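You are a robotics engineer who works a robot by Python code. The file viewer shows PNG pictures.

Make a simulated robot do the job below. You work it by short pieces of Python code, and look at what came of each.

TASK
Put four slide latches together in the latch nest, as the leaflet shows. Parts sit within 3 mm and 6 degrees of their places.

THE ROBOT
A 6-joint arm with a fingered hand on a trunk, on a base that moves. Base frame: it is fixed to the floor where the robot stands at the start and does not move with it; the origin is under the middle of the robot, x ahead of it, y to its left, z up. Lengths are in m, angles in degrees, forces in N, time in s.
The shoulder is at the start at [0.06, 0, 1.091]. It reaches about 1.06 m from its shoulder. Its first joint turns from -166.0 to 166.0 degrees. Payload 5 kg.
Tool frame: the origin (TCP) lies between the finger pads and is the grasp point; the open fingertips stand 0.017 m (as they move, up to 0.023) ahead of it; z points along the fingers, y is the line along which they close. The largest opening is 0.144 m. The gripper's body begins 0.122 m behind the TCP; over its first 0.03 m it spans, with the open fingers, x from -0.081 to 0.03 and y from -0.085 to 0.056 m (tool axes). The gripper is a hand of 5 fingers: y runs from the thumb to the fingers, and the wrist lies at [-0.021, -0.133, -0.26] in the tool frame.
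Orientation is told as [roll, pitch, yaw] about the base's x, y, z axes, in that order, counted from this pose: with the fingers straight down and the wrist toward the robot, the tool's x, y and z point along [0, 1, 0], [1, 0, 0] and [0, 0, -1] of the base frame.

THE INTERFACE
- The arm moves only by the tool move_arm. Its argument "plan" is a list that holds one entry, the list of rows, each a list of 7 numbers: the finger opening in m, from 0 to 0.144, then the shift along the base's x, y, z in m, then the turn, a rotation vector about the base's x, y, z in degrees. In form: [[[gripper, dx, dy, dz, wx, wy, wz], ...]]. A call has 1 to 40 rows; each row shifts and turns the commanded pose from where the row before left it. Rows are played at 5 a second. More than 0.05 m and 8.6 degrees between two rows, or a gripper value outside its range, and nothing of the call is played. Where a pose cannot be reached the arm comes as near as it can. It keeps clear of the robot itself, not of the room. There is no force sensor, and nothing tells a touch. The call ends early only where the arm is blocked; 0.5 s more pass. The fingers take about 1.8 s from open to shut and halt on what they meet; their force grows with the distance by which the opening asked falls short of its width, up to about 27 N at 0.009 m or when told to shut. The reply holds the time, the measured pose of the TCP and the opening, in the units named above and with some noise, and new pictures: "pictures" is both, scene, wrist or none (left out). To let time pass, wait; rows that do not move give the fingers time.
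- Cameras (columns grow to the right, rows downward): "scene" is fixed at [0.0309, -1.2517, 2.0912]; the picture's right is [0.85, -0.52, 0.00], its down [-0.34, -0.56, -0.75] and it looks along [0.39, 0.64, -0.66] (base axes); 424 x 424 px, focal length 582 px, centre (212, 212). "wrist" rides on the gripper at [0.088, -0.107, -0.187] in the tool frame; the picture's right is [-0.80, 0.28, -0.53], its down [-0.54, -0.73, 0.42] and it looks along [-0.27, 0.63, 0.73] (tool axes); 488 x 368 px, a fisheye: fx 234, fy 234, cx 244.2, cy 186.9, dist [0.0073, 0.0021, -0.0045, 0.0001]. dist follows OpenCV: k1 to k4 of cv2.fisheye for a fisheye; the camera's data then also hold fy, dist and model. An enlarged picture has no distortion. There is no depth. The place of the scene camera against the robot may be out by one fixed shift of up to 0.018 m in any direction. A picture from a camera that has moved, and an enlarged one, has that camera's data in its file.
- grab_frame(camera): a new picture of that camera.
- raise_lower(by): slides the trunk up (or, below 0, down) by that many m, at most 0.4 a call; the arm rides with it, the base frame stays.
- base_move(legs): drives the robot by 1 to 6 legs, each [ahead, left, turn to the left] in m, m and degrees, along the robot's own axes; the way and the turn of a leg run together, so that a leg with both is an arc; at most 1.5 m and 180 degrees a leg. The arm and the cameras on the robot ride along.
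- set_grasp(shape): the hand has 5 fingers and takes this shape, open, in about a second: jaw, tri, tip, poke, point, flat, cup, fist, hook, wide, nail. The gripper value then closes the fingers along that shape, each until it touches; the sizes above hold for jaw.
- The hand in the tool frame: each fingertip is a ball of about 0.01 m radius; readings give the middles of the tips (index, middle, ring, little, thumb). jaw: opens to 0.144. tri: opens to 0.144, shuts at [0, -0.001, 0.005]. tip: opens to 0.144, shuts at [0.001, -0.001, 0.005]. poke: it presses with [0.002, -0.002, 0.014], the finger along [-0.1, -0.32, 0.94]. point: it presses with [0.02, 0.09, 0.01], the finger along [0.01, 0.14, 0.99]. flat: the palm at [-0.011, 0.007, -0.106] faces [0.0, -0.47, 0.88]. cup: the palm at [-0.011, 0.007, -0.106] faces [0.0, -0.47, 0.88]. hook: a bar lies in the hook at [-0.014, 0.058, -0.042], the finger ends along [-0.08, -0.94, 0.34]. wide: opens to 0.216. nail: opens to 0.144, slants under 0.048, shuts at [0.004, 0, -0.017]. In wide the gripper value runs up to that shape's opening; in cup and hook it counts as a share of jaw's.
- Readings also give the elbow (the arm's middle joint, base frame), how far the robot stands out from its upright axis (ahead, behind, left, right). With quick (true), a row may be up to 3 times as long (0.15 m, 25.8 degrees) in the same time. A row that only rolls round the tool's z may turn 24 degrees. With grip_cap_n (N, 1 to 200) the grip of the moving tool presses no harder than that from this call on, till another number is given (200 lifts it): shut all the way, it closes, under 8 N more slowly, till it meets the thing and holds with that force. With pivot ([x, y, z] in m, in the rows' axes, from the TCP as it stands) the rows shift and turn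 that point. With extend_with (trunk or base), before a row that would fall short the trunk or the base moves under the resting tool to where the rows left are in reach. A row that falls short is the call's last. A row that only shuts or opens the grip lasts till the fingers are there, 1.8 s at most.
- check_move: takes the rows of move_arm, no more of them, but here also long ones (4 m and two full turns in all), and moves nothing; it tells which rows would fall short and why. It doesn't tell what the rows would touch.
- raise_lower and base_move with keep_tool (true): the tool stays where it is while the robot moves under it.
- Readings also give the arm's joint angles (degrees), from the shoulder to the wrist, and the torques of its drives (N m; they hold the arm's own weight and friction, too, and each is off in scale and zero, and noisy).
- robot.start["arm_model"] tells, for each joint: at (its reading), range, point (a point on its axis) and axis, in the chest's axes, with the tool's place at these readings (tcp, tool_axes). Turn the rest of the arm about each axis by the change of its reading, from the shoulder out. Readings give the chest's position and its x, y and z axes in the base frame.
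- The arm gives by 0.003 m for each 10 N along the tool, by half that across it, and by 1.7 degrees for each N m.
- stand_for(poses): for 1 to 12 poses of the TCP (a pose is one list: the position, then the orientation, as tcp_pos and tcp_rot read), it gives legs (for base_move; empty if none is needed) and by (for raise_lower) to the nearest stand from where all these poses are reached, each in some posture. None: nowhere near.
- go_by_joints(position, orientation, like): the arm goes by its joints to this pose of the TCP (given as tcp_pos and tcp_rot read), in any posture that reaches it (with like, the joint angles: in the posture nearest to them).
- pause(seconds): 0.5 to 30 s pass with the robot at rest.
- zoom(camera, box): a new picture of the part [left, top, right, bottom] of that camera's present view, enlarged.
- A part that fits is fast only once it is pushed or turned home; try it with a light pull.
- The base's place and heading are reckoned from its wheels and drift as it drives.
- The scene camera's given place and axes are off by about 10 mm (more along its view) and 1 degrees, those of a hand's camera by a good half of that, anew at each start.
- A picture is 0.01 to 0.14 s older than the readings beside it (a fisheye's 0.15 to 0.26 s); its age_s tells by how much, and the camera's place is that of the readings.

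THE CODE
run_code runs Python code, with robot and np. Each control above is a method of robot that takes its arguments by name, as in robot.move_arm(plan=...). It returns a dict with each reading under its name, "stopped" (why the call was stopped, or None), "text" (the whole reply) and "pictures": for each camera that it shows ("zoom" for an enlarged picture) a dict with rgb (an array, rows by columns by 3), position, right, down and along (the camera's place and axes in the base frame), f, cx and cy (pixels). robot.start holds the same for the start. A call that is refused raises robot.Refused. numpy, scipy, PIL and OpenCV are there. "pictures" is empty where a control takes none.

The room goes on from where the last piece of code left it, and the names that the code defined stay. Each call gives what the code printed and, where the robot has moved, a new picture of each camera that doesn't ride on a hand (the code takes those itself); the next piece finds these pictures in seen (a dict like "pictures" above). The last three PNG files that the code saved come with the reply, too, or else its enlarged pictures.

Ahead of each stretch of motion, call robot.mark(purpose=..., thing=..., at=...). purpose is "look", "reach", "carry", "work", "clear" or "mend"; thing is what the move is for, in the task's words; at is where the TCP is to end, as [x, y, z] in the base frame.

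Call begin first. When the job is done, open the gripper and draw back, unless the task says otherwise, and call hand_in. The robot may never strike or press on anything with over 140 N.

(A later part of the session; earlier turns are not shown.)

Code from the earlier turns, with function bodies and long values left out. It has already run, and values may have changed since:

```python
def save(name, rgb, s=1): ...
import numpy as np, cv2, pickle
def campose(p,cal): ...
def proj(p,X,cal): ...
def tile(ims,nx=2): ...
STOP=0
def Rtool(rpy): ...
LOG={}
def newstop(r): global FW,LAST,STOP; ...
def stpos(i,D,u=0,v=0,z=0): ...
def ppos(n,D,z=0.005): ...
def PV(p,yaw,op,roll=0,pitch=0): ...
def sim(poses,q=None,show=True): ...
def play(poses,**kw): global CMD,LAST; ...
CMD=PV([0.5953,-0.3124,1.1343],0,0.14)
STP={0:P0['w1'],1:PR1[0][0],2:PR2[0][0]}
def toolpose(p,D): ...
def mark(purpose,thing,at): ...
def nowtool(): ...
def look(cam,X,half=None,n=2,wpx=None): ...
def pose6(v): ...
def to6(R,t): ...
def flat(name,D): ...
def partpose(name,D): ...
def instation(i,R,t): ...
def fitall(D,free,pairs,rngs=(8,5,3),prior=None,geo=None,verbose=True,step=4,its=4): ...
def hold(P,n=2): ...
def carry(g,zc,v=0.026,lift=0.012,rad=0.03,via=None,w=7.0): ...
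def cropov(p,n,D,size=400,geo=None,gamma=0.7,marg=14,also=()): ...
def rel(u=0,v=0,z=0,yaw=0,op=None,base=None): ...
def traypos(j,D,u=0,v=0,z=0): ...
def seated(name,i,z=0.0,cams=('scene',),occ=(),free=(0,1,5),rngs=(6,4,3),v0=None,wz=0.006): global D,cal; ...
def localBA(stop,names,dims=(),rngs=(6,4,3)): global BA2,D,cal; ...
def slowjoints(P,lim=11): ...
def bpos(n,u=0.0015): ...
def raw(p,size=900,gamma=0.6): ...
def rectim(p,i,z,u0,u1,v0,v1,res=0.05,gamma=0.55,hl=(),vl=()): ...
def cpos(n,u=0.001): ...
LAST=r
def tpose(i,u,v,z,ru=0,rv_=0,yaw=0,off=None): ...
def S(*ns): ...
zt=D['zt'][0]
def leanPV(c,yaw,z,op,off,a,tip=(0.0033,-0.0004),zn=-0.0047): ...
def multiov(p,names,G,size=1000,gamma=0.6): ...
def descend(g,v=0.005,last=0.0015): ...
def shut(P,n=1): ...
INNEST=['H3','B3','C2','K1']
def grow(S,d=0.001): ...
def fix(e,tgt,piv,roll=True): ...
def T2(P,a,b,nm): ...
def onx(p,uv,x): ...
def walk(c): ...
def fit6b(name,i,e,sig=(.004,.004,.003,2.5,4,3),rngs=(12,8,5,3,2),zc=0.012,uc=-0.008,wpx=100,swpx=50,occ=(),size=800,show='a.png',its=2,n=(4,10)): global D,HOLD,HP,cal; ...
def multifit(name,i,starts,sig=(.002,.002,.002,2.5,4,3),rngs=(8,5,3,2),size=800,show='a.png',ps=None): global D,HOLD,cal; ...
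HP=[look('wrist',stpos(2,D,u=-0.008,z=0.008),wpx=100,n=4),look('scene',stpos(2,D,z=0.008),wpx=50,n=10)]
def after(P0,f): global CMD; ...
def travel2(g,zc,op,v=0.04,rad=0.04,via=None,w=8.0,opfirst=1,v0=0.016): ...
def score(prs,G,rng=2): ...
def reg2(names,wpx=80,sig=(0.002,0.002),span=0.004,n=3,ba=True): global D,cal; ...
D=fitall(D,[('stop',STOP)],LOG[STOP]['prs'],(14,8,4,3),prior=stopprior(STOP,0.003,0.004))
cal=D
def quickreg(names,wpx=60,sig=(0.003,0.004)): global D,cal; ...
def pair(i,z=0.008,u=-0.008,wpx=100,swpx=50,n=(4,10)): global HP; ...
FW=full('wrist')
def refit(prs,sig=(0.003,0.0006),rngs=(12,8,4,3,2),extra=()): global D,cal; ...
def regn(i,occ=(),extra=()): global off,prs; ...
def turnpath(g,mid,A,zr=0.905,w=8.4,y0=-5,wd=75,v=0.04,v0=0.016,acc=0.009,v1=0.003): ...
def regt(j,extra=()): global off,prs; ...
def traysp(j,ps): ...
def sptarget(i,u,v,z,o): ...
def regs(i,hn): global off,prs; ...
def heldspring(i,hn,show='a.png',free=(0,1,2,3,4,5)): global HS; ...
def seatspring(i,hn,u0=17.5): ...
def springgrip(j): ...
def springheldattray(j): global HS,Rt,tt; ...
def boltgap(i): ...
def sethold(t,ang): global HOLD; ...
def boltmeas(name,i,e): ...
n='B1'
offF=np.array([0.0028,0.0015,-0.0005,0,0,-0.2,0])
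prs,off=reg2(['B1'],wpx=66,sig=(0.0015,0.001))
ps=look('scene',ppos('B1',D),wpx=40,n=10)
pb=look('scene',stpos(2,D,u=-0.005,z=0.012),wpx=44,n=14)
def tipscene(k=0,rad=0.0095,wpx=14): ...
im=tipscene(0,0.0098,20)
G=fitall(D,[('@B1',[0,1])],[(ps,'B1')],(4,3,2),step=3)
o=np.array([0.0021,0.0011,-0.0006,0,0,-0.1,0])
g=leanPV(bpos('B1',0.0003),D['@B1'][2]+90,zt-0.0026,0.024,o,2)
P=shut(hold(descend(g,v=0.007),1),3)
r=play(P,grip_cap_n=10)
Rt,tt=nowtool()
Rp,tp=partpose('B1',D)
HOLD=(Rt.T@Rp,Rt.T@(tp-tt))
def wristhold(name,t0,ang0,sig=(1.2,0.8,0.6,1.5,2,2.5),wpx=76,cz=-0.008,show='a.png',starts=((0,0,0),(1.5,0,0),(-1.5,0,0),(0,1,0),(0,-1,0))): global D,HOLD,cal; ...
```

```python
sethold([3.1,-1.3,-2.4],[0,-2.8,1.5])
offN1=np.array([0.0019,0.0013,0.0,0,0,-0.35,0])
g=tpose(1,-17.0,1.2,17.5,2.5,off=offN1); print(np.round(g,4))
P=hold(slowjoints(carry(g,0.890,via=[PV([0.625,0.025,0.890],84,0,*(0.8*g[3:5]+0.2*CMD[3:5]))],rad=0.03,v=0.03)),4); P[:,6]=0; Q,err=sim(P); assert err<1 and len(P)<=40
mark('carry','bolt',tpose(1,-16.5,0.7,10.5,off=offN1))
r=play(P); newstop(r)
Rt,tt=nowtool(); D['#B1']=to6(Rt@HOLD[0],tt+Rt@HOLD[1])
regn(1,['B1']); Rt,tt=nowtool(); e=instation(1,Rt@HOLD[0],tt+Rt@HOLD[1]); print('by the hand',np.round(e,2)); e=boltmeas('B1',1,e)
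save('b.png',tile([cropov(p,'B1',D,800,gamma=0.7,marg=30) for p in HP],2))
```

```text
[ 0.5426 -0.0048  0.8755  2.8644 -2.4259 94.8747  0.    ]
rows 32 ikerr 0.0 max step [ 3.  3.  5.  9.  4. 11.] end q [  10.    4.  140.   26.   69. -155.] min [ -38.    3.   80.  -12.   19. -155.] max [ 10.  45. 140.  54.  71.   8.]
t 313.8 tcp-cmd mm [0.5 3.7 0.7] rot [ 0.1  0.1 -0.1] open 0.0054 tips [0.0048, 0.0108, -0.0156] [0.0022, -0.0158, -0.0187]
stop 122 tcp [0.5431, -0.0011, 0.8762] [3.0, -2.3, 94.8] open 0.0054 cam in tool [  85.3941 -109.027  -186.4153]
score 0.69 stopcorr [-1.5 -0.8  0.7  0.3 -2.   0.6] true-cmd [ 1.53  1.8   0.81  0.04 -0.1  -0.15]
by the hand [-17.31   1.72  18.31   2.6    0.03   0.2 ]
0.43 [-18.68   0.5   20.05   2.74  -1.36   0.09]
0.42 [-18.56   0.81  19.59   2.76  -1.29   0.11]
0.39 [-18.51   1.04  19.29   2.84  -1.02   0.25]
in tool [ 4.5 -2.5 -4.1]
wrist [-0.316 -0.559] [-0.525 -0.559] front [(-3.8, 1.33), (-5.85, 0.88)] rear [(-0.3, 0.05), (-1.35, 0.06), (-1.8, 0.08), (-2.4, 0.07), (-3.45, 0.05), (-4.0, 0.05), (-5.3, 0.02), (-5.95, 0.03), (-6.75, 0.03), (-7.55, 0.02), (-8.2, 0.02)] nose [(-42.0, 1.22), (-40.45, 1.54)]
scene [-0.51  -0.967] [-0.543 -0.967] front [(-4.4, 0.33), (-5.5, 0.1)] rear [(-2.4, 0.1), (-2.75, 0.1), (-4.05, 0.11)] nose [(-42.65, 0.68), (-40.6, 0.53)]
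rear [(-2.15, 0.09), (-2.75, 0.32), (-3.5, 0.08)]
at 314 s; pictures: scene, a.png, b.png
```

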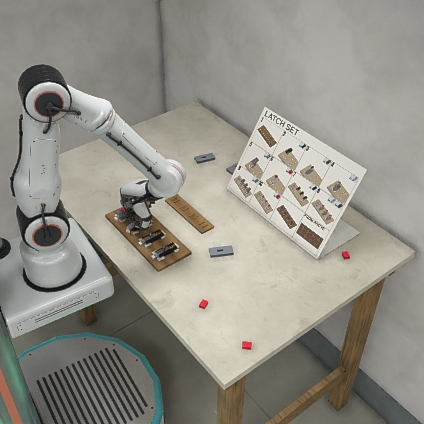

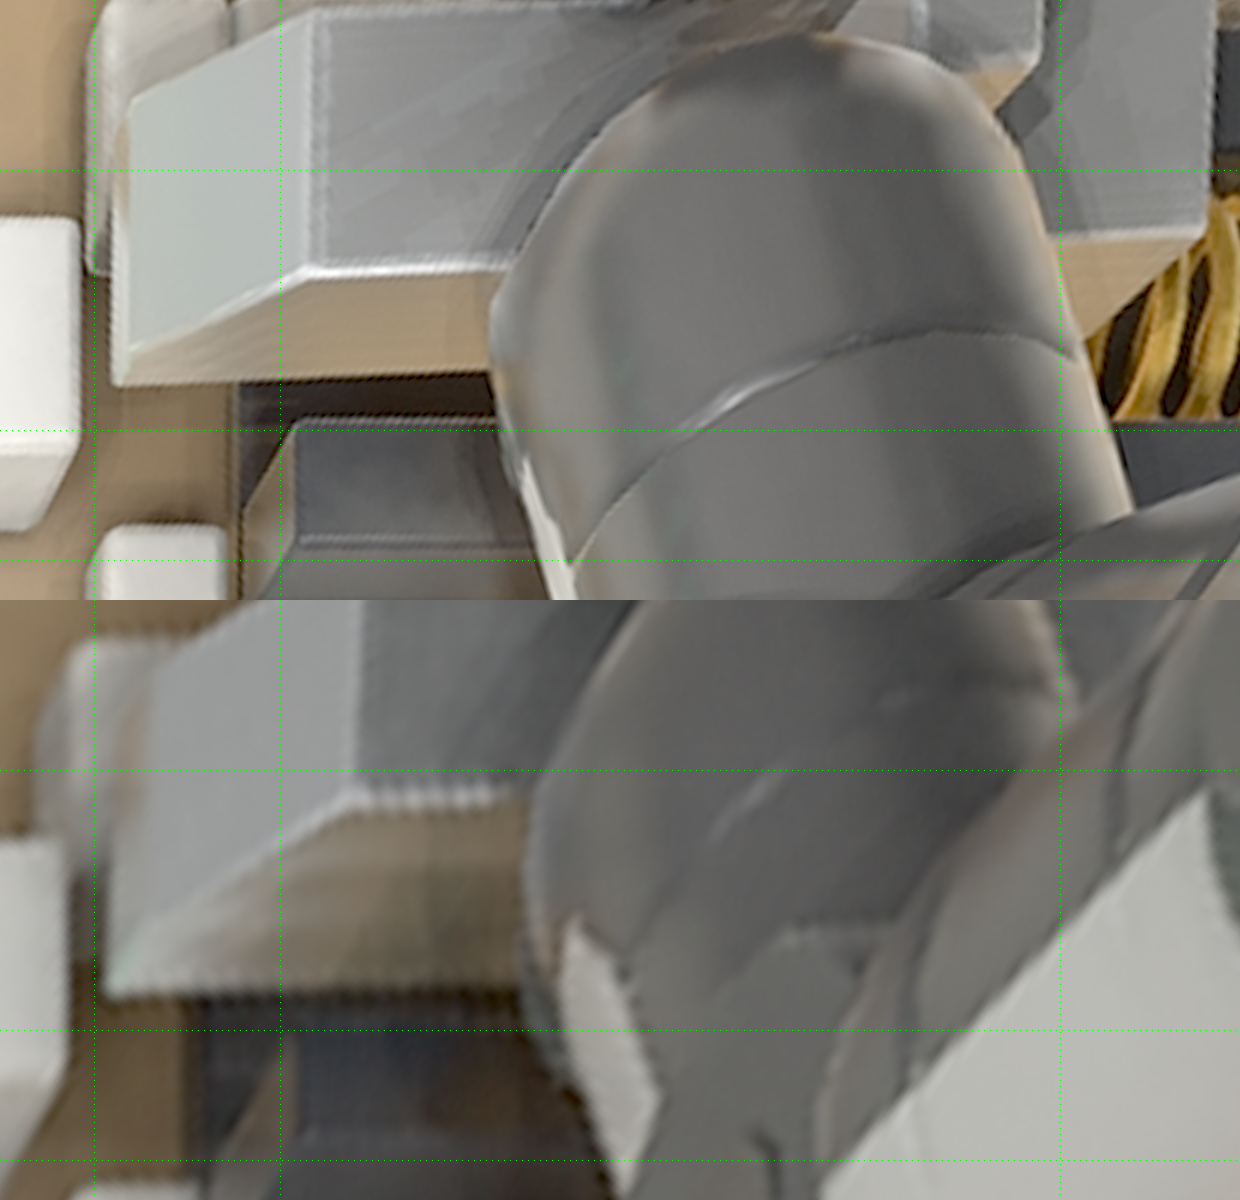

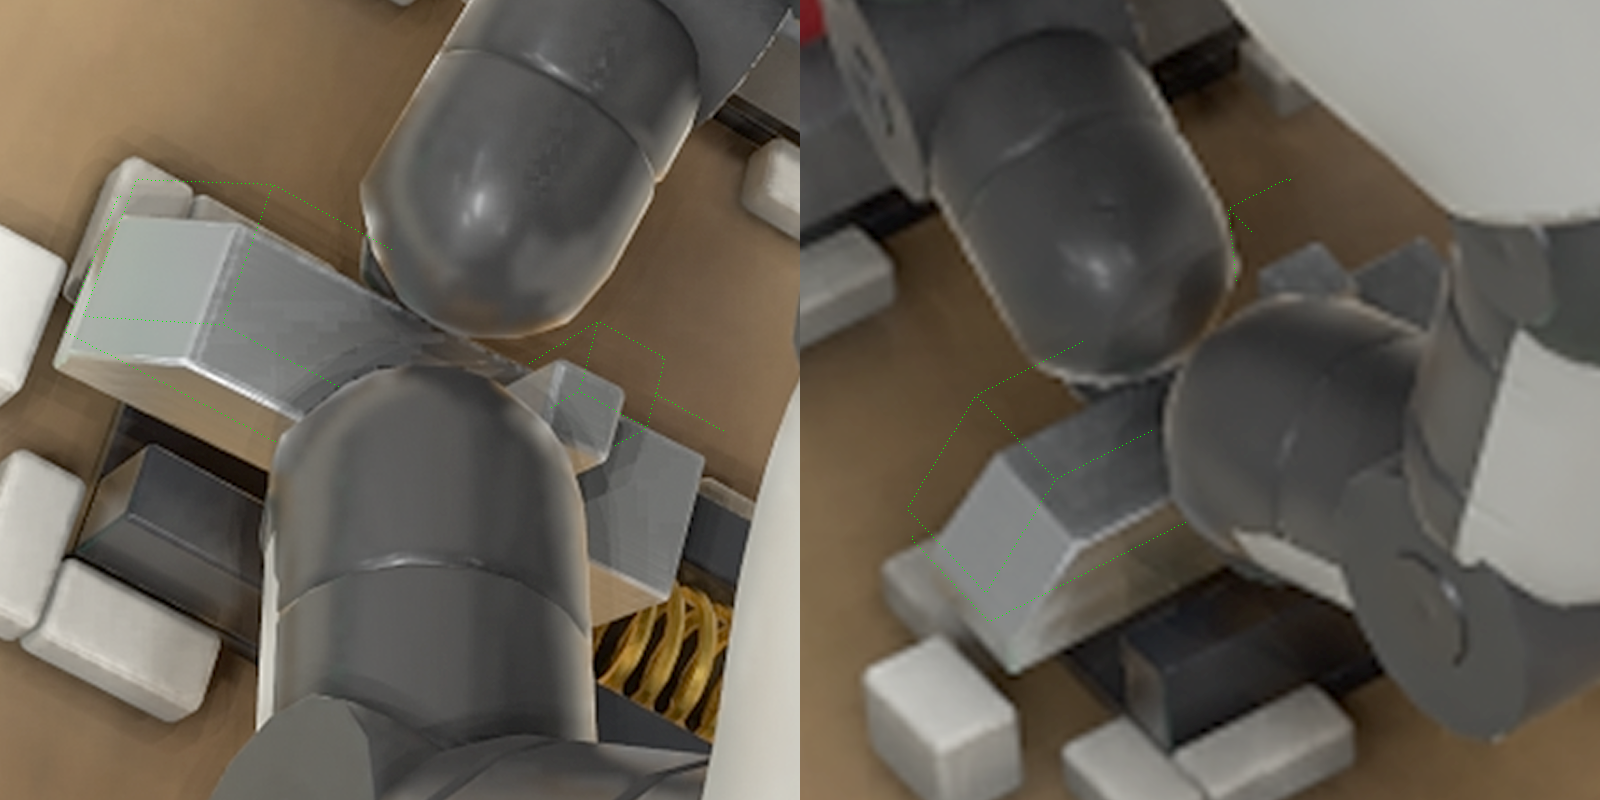

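```python
for p in HP: p['occ']=flat('H2',D)[1]
e=multifit('B1',1,[(-16.3,v,z,ro,0,1.5) for v,z in ((2,12.5),(3,11.5),(3.5,12.5)) for ro in (5,10,15)],sig=(.002,.002,.002,4,2,2),rngs=(10,8,5,3,2))
```

```text
1.03 [-16.39   2.36  13.15   8.38  -5.33   0.01]
0.99 [-16.39   2.32  13.22   8.43  -5.65  -0.14]
0.99 [-16.39   2.34  13.19   8.43  -5.59  -0.11]
0.99 [-16.39   2.32  13.21   8.41  -5.59  -0.12]
in tool [ 1.9 -0.9  2.7]
at 314 s; pictures: a.png
```

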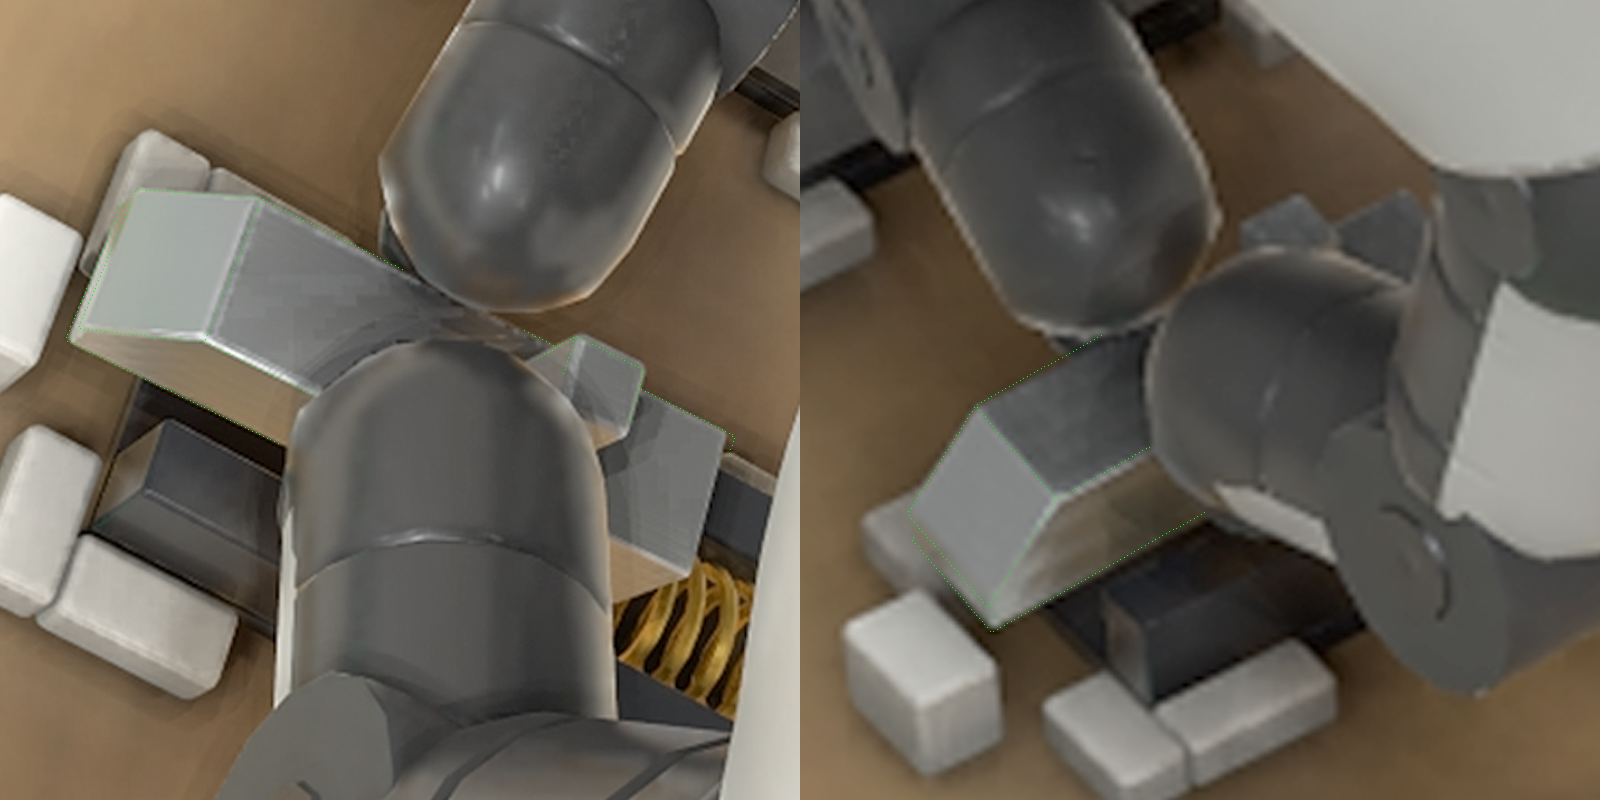

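```python
piv=partpose('B1',D)[1]-off[:3]
T=[(-16.7,1.8,13.5,8,-4.6,0),(-16.8,1.0,13.1,7,-3.4,0),(-16.8,0.45,12.1,6,-2.4,0),(-16.8,0.3,10.9,4.5,-1.6,0),(-16.7,0.45,9.5,3,-1,0)]
P=hold(np.array([fix(e,t,piv) for t in T]),3); Q,err=sim(P); assert err<1; r=play(P); newstop(r)
Rt,tt=nowtool(); D['#B1']=to6(Rt@HOLD[0],tt+Rt@HOLD[1])
regn(1,['B1']); Rt,tt=nowtool(); e=instation(1,Rt@HOLD[0],tt+Rt@HOLD[1]); print('by the hand',np.round(e,2))
pair(1,z=0.016,u=-0.017,wpx=76,swpx=40,n=(4,12))
for p in HP: p['occ']=flat('H2',D)[1]
e=multifit('B1',1,[e+np.array([0,0,dz,0,dp,0]) for dz,dp in ((0,0),(2,0),(2,-5),(2,5),(-2,0))],sig=(.002,.002,.002,3,2,2),rngs=(10,8,5,3,2),show='b.png'); pw,ps=boltgap(1)
```

```text
rows 8 ikerr 0.0 max step [1. 0. 1. 1. 1. 3.] end q [   5.    5.  138.   21.   67. -144.] min [   5.    4.  138.   21.   67. -154.] max [   9.    5.  140.   26.   69. -144.]
t 315.5 tcp-cmd mm [1.6 1.8 1.8] rot [-0.2 -0.2 -0.1] open 0.0053 tips [0.0053, 0.0111, -0.0167] [0.0033, -0.0157, -0.0172]
stop 123 tcp [0.5443, -0.0047, 0.8734] [6.9, 2.8, 94.8] open 0.0053 cam in tool [  86.0021 -106.7145 -187.6488]
score 0.64 stopcorr [-1.6 -0.8  0.2  1.2 -2.4  0.6] true-cmd [ 2.08  2.32  2.61 -0.35 -0.51 -0.18]
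by the hand [-16.09   0.92  11.27   3.41  -1.38  -0.07]
1.31 [-16.15   1.51  11.55  11.35  -2.28   0.26]
1.31 [-16.16   1.52  11.52  11.32  -2.19   0.29]
1.31 [-16.16   1.54  11.49  11.32  -2.17   0.3 ]
1.31 [-16.17   1.54  11.48  11.31  -2.09   0.33]
in tool [ 2.1 -0.3  2.4]
wrist [-0.228 -0.447] [-0.424 -0.447] front [(-1.65, 0.38), (-2.3, 1.21), (-5.15, 1.16), (-5.9, 0.6)] rear [(-1.35, 0.29), (-3.8, 0.08), (-4.5, 0.3), (-5.65, 0.1), (-6.05, 0.09), (-6.5, 0.11)] nose [(-41.75, 1.19), (-40.35, 1.57)]
scene [-0.51  -0.967] [-0.543 -0.967] front [(-0.45, 0.1), (-3.15, 0.09), (-6.05, 0.26)] rear [(-1.45, 0.14), (-2.55, 0.1), (-3.85, 0.14)] nose [(-42.65, 0.81), (-40.6, 0.56)]
at 316 s; pictures: scene, b.png, a.png
```

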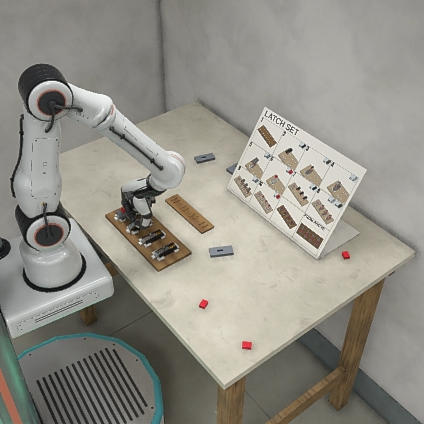

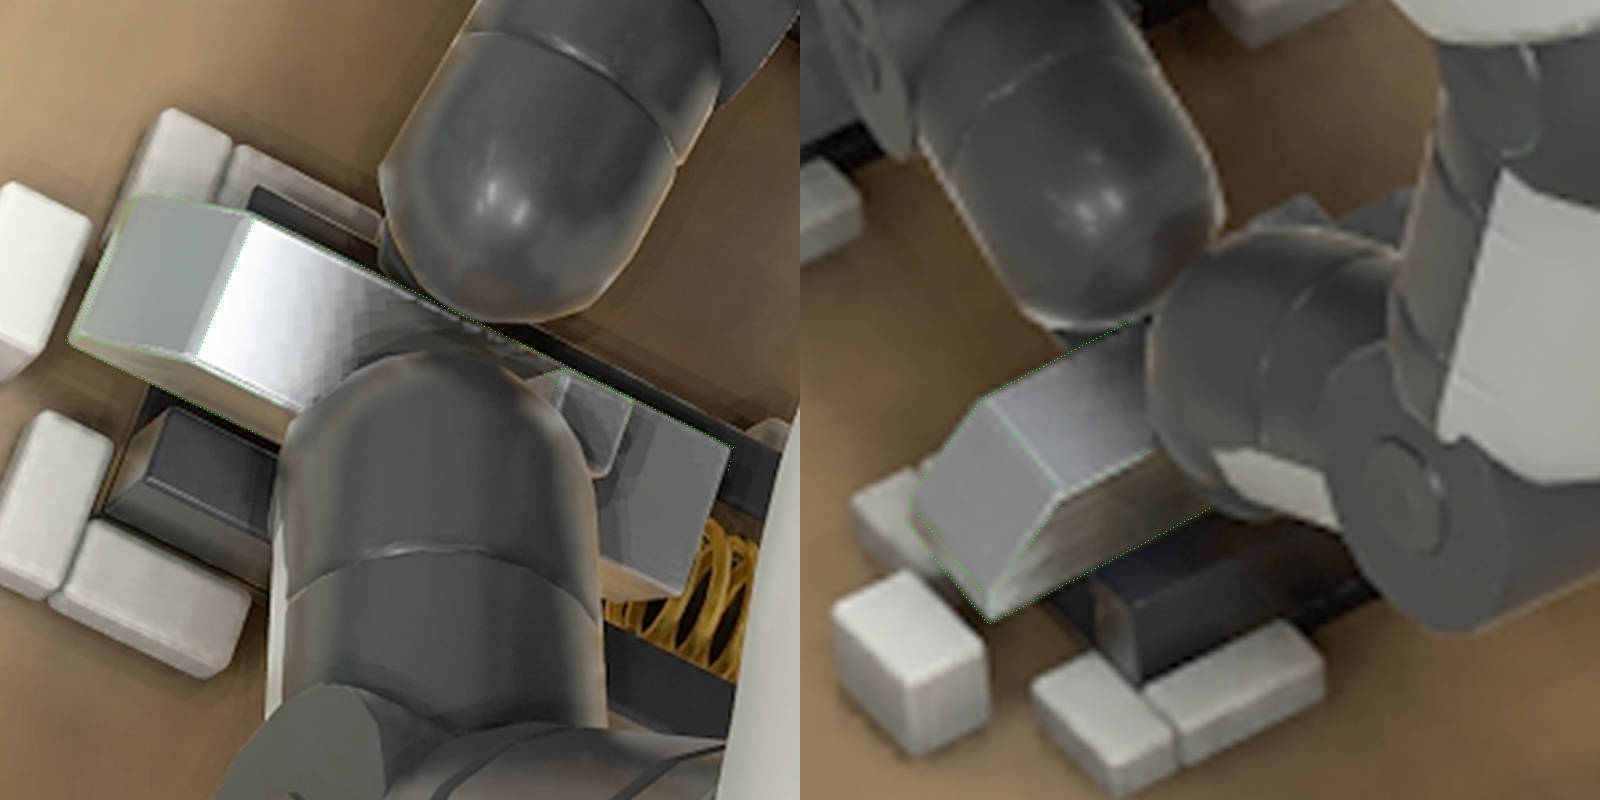

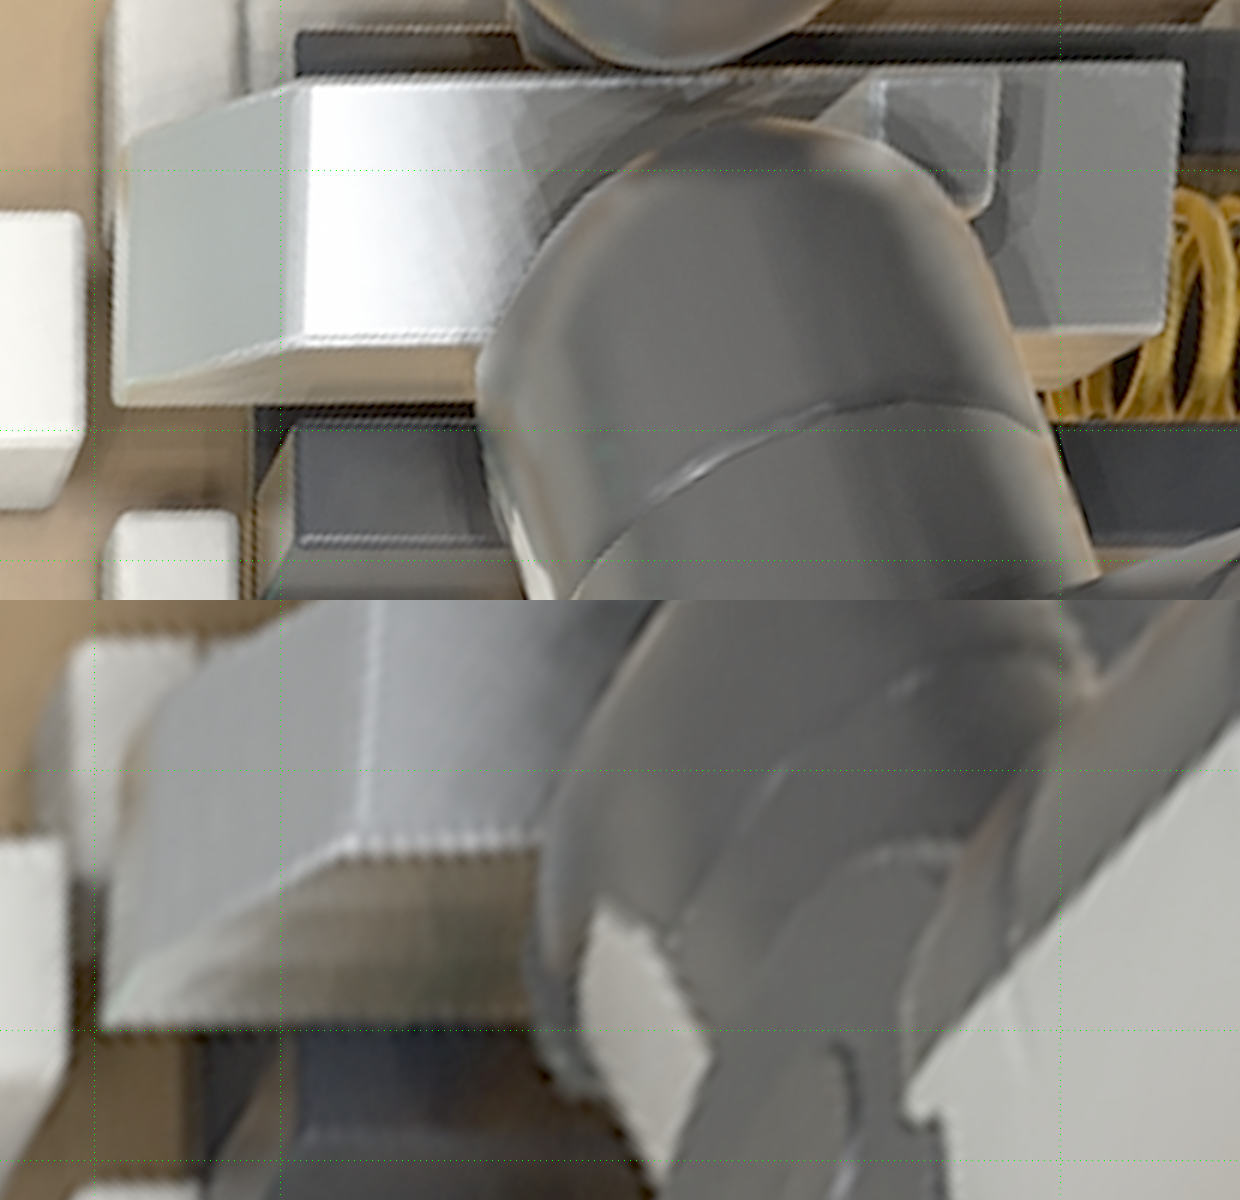

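```python
b=CMD.copy(); P=hold(np.array([rel(-0.2,-0.4,1.6,base=b),rel(-0.3,-1.2,2.0,base=b),rel(-0.3,-1.6,1.6,base=b),rel(-0.3,-1.4,0.5,base=b),rel(-0.3,-1.0,-0.6,base=b)]),3); r=play(P); newstop(r)
Rt,tt=nowtool(); D['#B1']=to6(Rt@HOLD[0],tt+Rt@HOLD[1])
regn(1,['B1']); Rt,tt=nowtool(); e=instation(1,Rt@HOLD[0],tt+Rt@HOLD[1]); print('by the hand',np.round(e,2))
pair(1,z=0.016,u=-0.017,wpx=76,swpx=40,n=(4,12))
for p in HP: p['occ']=flat('H2',D)[1]
e=multifit('B1',1,[e+np.array([0,0,dz,dr,dp,0]) for dz,dr,dp in ((0,0,0),(0,-6,0),(2,0,0),(-1,-8,2),(-2,-4,0))],sig=(.002,.002,.002,4,2,2),rngs=(10,8,5,3,2),show='b.png'); pw,ps=boltgap(1)
```

```text
t 317.2 tcp-cmd mm [ 2.3  1.1 -1.4] rot [ 0.2  0.1 -0.1] open 0.0038 tips [0.0045, 0.0116, -0.0152] [0.0029, -0.0157, -0.0177]
stop 124 tcp [0.5448, -0.0064, 0.8696] [7.3, 3.1, 94.8] open 0.0038 cam in tool [  88.5217 -105.9964 -187.4276]
score 0.58 stopcorr [ 0.2 -1.  -0.1  1.9 -2.2 -0.6] true-cmd [ 2.31  1.31 -1.02 -0.01 -0.04 -0.17]
by the hand [-16.34  -0.54   7.34  10.88  -1.93   0.23]
1.22 [-16.62  -0.11   5.22   4.63   0.46   1.38]
1.22 [-16.62  -0.11   5.24   4.66   0.44   1.37]
1.22 [-16.63  -0.11   5.21   4.61   0.5    1.39]
1.22 [-16.62  -0.12   5.24   4.62   0.44   1.37]
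in tool [2.1 0.2 4.6]
wrist [-0.226 -0.455] [-0.425 -0.455] front [(-4.75, 0.43), (-5.15, 1.55), (-7.1, 0.43), (-7.5, 0.36)] rear [(-4.05, 0.37), (-4.6, 0.48), (-5.85, 0.16), (-6.75, 0.72), (-8.1, 0.18)] nose [(-41.7, 1.27), (-41.25, 0.75)]
scene [-0.51  -0.967] [-0.543 -0.967] front [(-1.9, 0.33), (-2.9, 0.56), (-7.05, 0.17)] rear [(-4.4, 0.11), (-6.5, 0.12)] nose [(-42.7, 0.51)]
at 317 s; pictures: scene, b.png, a.png
```

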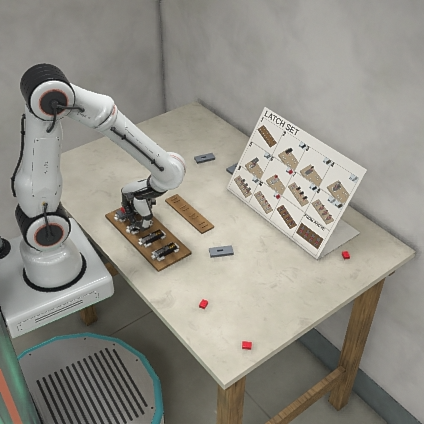

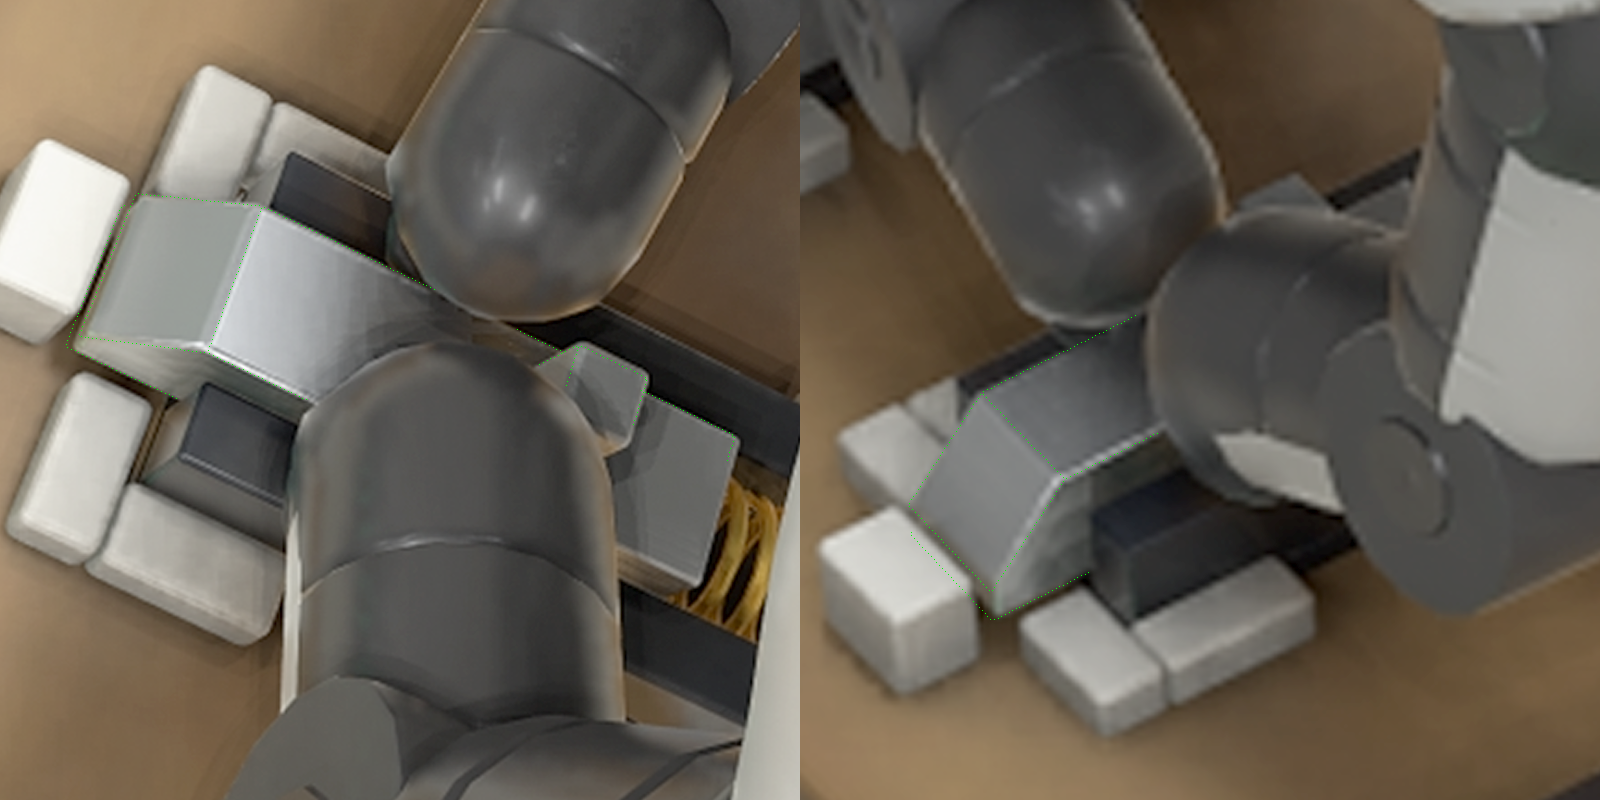

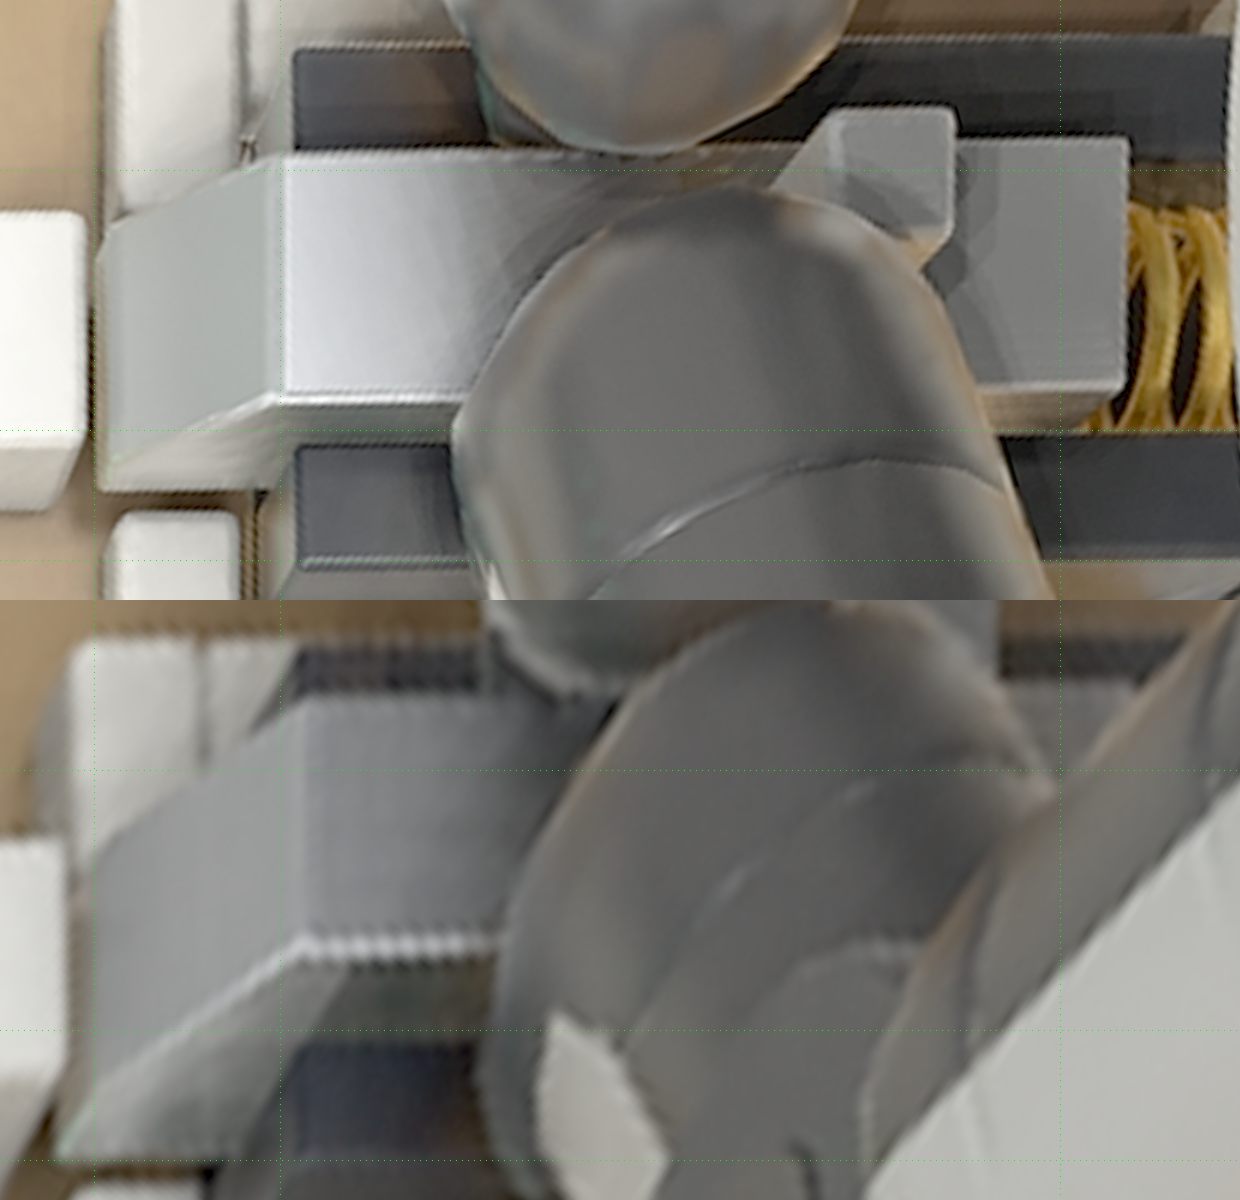

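```python
b=CMD.copy(); P0=np.array([rel(0,0.4,-0.6,base=b),rel(0,0.6,-0.6,op=0.016,base=b),rel(0,0.6,1.5,op=0.016,base=b),rel(0,0.6,9,op=0.016,base=b)])
mark('clear','bolt',P0[-1]); r=play(P0)
INNEST.append('B1'); D['#B1']=np.r_[stpos(1,D,-0.0165,-0.0002,0.003),0,0,D['@N'][2]]
n='C3'; offC=np.array([0.0012,0.0008,-0.0005,0,0,-0.3,0])
g=leanPV(cpos(n,0.013),D['@'+n][2]+90,zt+0.012,0.040,offC,0)
P=hold(travel2(g,0.900,0.040,rad=0.03,opfirst=2),3); Q,err=sim(P); assert err<1; print(np.round(P[:3],4))
mark('reach','cover',leanPV(cpos(n,0.013),D['@'+n][2]+90,zt-0.005,0.04,offC,0))
r=play(P,grip_cap_n=10); newstop(r)
SS=grow([s for o in INNEST for s in flat(o,D)[1]]); D['stop',STOP]=np.zeros(6)
prs=[(look('wrist',ppos('C3',D),wpx=100,n=3),'C3'),(look('wrist',traypos(3,D),wpx=70,n=3),'T'),(dict(look('wrist',stpos(3,D),wpx=70,n=3),occ=SS),'N')]
STP[STOP]=prs[0][0]; LOG[STOP]['prs']=prs; LOG[STOP]['cmd']=CMD.copy(); off=refit(prs,sig=(0.003,0.001),rngs=(16,8,5,3,2)); off=localBA(STOP,['C3']); print(np.round(D['@C3'],4))
pb=look('scene',stpos(1.5,D,z=0.012),wpx=90,n=12); pb['caps']=[]
save('a.png',np.hstack([cropov(prs[0][0],'C3',D,900,marg=60),raw(pb,900)]))
```

```text
t 319.2 tcp-cmd mm [ 2.9  2.2 -1.2] rot [ 0.   0.3 -0.1] open 0.015 tips [0.0036, 0.0191, -0.0146] [0.0029, -0.0191, -0.0173]
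rows 17 ikerr 0.0 max step [4. 3. 4. 2. 2. 1.] end q [  32.   28.  107.   23.   71. -147.] min [   5.    3.  107.   17.   68. -147.] max [  32.   28.  137.   23.   75. -142.]
[[ 0.5426 -0.007   0.8915  7.084   3.0423 94.8669  0.016 ]
 [ 0.5533 -0.0198  0.8994  6.6753  2.8668 93.3441  0.016 ]
 [ 0.571  -0.0408  0.9     6.0044  2.5786 90.844   0.024 ]]
t 323.4 tcp-cmd mm [ 0.9  2.9 -0.6] rot [0.  0.1 0. ] open 0.0356 tips [0.0037, 0.0311, -0.0167] [0.0027, -0.0311, -0.0179]
stop 125 tcp [0.7301, -0.2257, 0.8611] [0.0, 0.1, 68.5] open 0.0356 cam in tool [  87.3793 -107.8339 -188.3121]
score 0.67 stopcorr [-0.6 -0.8 -0.4 -2.6 -1.1 -0.4] true-cmd [ 0.55  0.92  0.03 -0.07  0.08 -0.11]
C3/w:293/314:0.22 T/w:330/349:0.25 N/w:612/613:0.39
stopcorr [-0.5 -0.8 -0.3 -2.7 -0.9 -0.3] true-cmd [ 0.56  0.91  0.05 -0.06  0.09 -0.1 ]
[  0.7151  -0.2221 -21.8605]
at 323 s; pictures: scene, a.png
```

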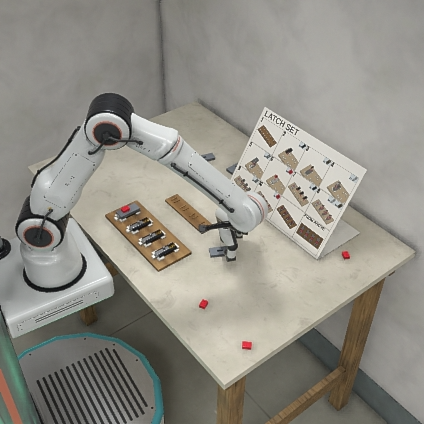

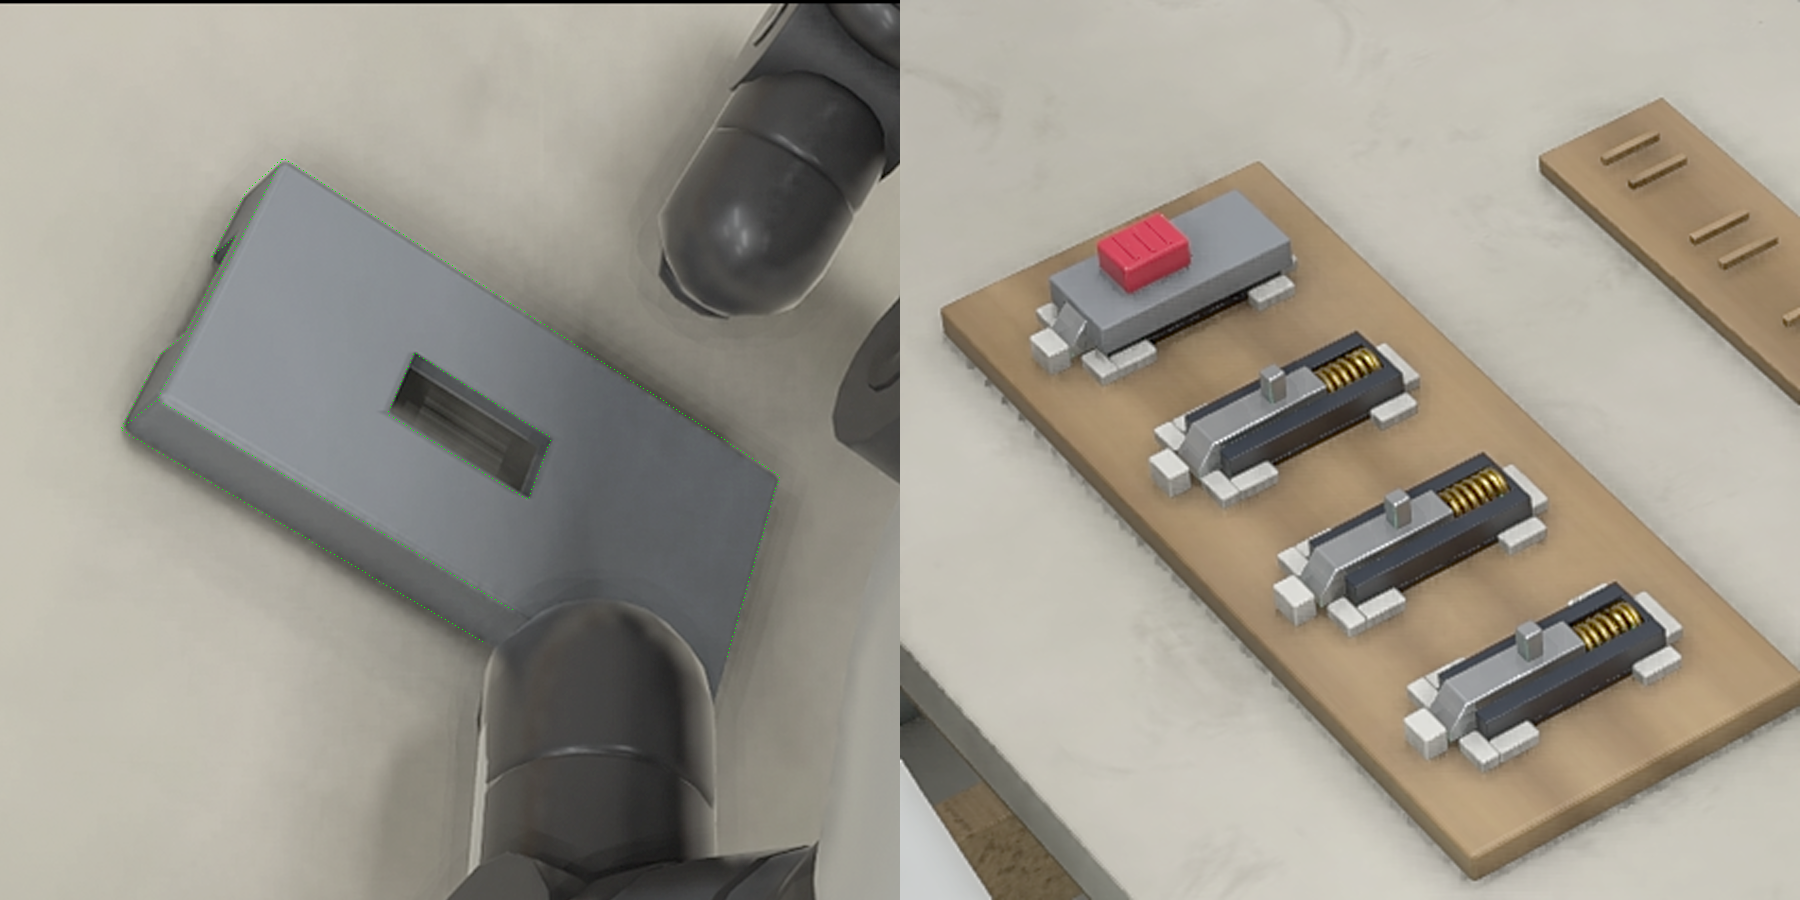

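```python
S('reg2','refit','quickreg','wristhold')
pw=look('wrist',cpos('C3',0.0)+[0,0,0.005],wpx=130,n=3)
ps=look('scene',stpos(1,D,v=-0.035),wpx=90,n=4)
save('a.png',tile([cropov(pw,'C3',D,800,marg=90),raw(ps,800)],2))
print(LAST['text'])
```

```text
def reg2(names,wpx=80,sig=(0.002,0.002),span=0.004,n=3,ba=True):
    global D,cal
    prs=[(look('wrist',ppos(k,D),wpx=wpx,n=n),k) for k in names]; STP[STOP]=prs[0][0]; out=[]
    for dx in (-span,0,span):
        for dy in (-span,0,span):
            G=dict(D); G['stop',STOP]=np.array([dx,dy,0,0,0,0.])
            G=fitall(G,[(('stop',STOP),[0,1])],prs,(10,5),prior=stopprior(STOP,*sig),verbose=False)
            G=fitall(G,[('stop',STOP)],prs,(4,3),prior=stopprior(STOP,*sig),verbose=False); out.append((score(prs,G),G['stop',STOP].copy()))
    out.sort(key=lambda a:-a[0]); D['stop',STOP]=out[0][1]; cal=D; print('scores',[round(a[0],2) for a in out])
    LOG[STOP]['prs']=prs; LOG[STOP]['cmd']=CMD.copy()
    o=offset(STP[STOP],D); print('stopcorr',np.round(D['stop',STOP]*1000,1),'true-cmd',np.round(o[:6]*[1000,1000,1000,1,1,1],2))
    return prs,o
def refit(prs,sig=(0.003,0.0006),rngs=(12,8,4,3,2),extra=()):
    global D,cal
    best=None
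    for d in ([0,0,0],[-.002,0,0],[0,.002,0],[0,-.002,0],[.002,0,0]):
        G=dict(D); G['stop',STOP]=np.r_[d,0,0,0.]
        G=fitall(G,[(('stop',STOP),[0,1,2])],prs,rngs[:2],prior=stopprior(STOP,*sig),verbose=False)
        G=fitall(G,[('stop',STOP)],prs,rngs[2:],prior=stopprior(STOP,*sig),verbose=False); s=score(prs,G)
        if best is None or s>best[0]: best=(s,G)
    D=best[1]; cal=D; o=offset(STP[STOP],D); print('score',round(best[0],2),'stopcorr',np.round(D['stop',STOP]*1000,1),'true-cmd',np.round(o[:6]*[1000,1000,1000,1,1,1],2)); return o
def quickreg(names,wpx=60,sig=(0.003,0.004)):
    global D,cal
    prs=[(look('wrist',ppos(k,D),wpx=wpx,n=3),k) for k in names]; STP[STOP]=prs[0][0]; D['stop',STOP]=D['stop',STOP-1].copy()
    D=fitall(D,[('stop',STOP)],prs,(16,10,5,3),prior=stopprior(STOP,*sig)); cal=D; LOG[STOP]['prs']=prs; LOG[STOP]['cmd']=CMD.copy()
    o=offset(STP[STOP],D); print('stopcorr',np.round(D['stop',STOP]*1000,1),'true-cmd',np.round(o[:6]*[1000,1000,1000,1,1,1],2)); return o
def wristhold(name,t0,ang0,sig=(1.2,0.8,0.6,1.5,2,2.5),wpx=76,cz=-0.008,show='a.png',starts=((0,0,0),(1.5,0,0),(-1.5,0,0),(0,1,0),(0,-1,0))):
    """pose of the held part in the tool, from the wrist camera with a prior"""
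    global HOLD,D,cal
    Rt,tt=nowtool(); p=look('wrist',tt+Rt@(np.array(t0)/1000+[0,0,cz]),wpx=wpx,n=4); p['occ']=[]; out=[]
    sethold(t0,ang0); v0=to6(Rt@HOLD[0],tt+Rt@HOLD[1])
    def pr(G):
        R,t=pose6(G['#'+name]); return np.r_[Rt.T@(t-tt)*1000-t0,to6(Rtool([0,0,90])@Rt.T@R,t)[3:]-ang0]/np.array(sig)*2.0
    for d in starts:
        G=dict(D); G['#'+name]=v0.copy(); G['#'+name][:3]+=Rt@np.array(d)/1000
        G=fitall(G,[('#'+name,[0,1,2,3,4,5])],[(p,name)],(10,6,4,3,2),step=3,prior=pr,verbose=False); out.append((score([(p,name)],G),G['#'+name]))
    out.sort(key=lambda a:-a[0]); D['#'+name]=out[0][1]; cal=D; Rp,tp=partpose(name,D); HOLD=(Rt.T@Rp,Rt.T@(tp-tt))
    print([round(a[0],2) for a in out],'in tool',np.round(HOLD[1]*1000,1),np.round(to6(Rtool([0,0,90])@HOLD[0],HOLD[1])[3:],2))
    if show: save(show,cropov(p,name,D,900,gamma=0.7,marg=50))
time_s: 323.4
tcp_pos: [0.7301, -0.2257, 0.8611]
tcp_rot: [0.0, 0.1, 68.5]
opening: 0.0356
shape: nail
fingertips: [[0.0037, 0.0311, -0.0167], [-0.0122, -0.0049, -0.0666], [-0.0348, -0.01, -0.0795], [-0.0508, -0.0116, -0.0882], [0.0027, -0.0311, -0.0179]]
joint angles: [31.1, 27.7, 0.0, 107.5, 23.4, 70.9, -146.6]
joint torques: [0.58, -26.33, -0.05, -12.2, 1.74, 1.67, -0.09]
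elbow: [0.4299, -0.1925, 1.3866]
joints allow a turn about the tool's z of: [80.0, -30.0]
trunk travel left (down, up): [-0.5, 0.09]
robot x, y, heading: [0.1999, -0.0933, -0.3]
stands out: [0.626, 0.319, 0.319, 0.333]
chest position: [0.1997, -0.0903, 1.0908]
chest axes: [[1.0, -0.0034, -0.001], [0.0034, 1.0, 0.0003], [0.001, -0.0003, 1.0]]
at 323 s; pictures: a.png
```

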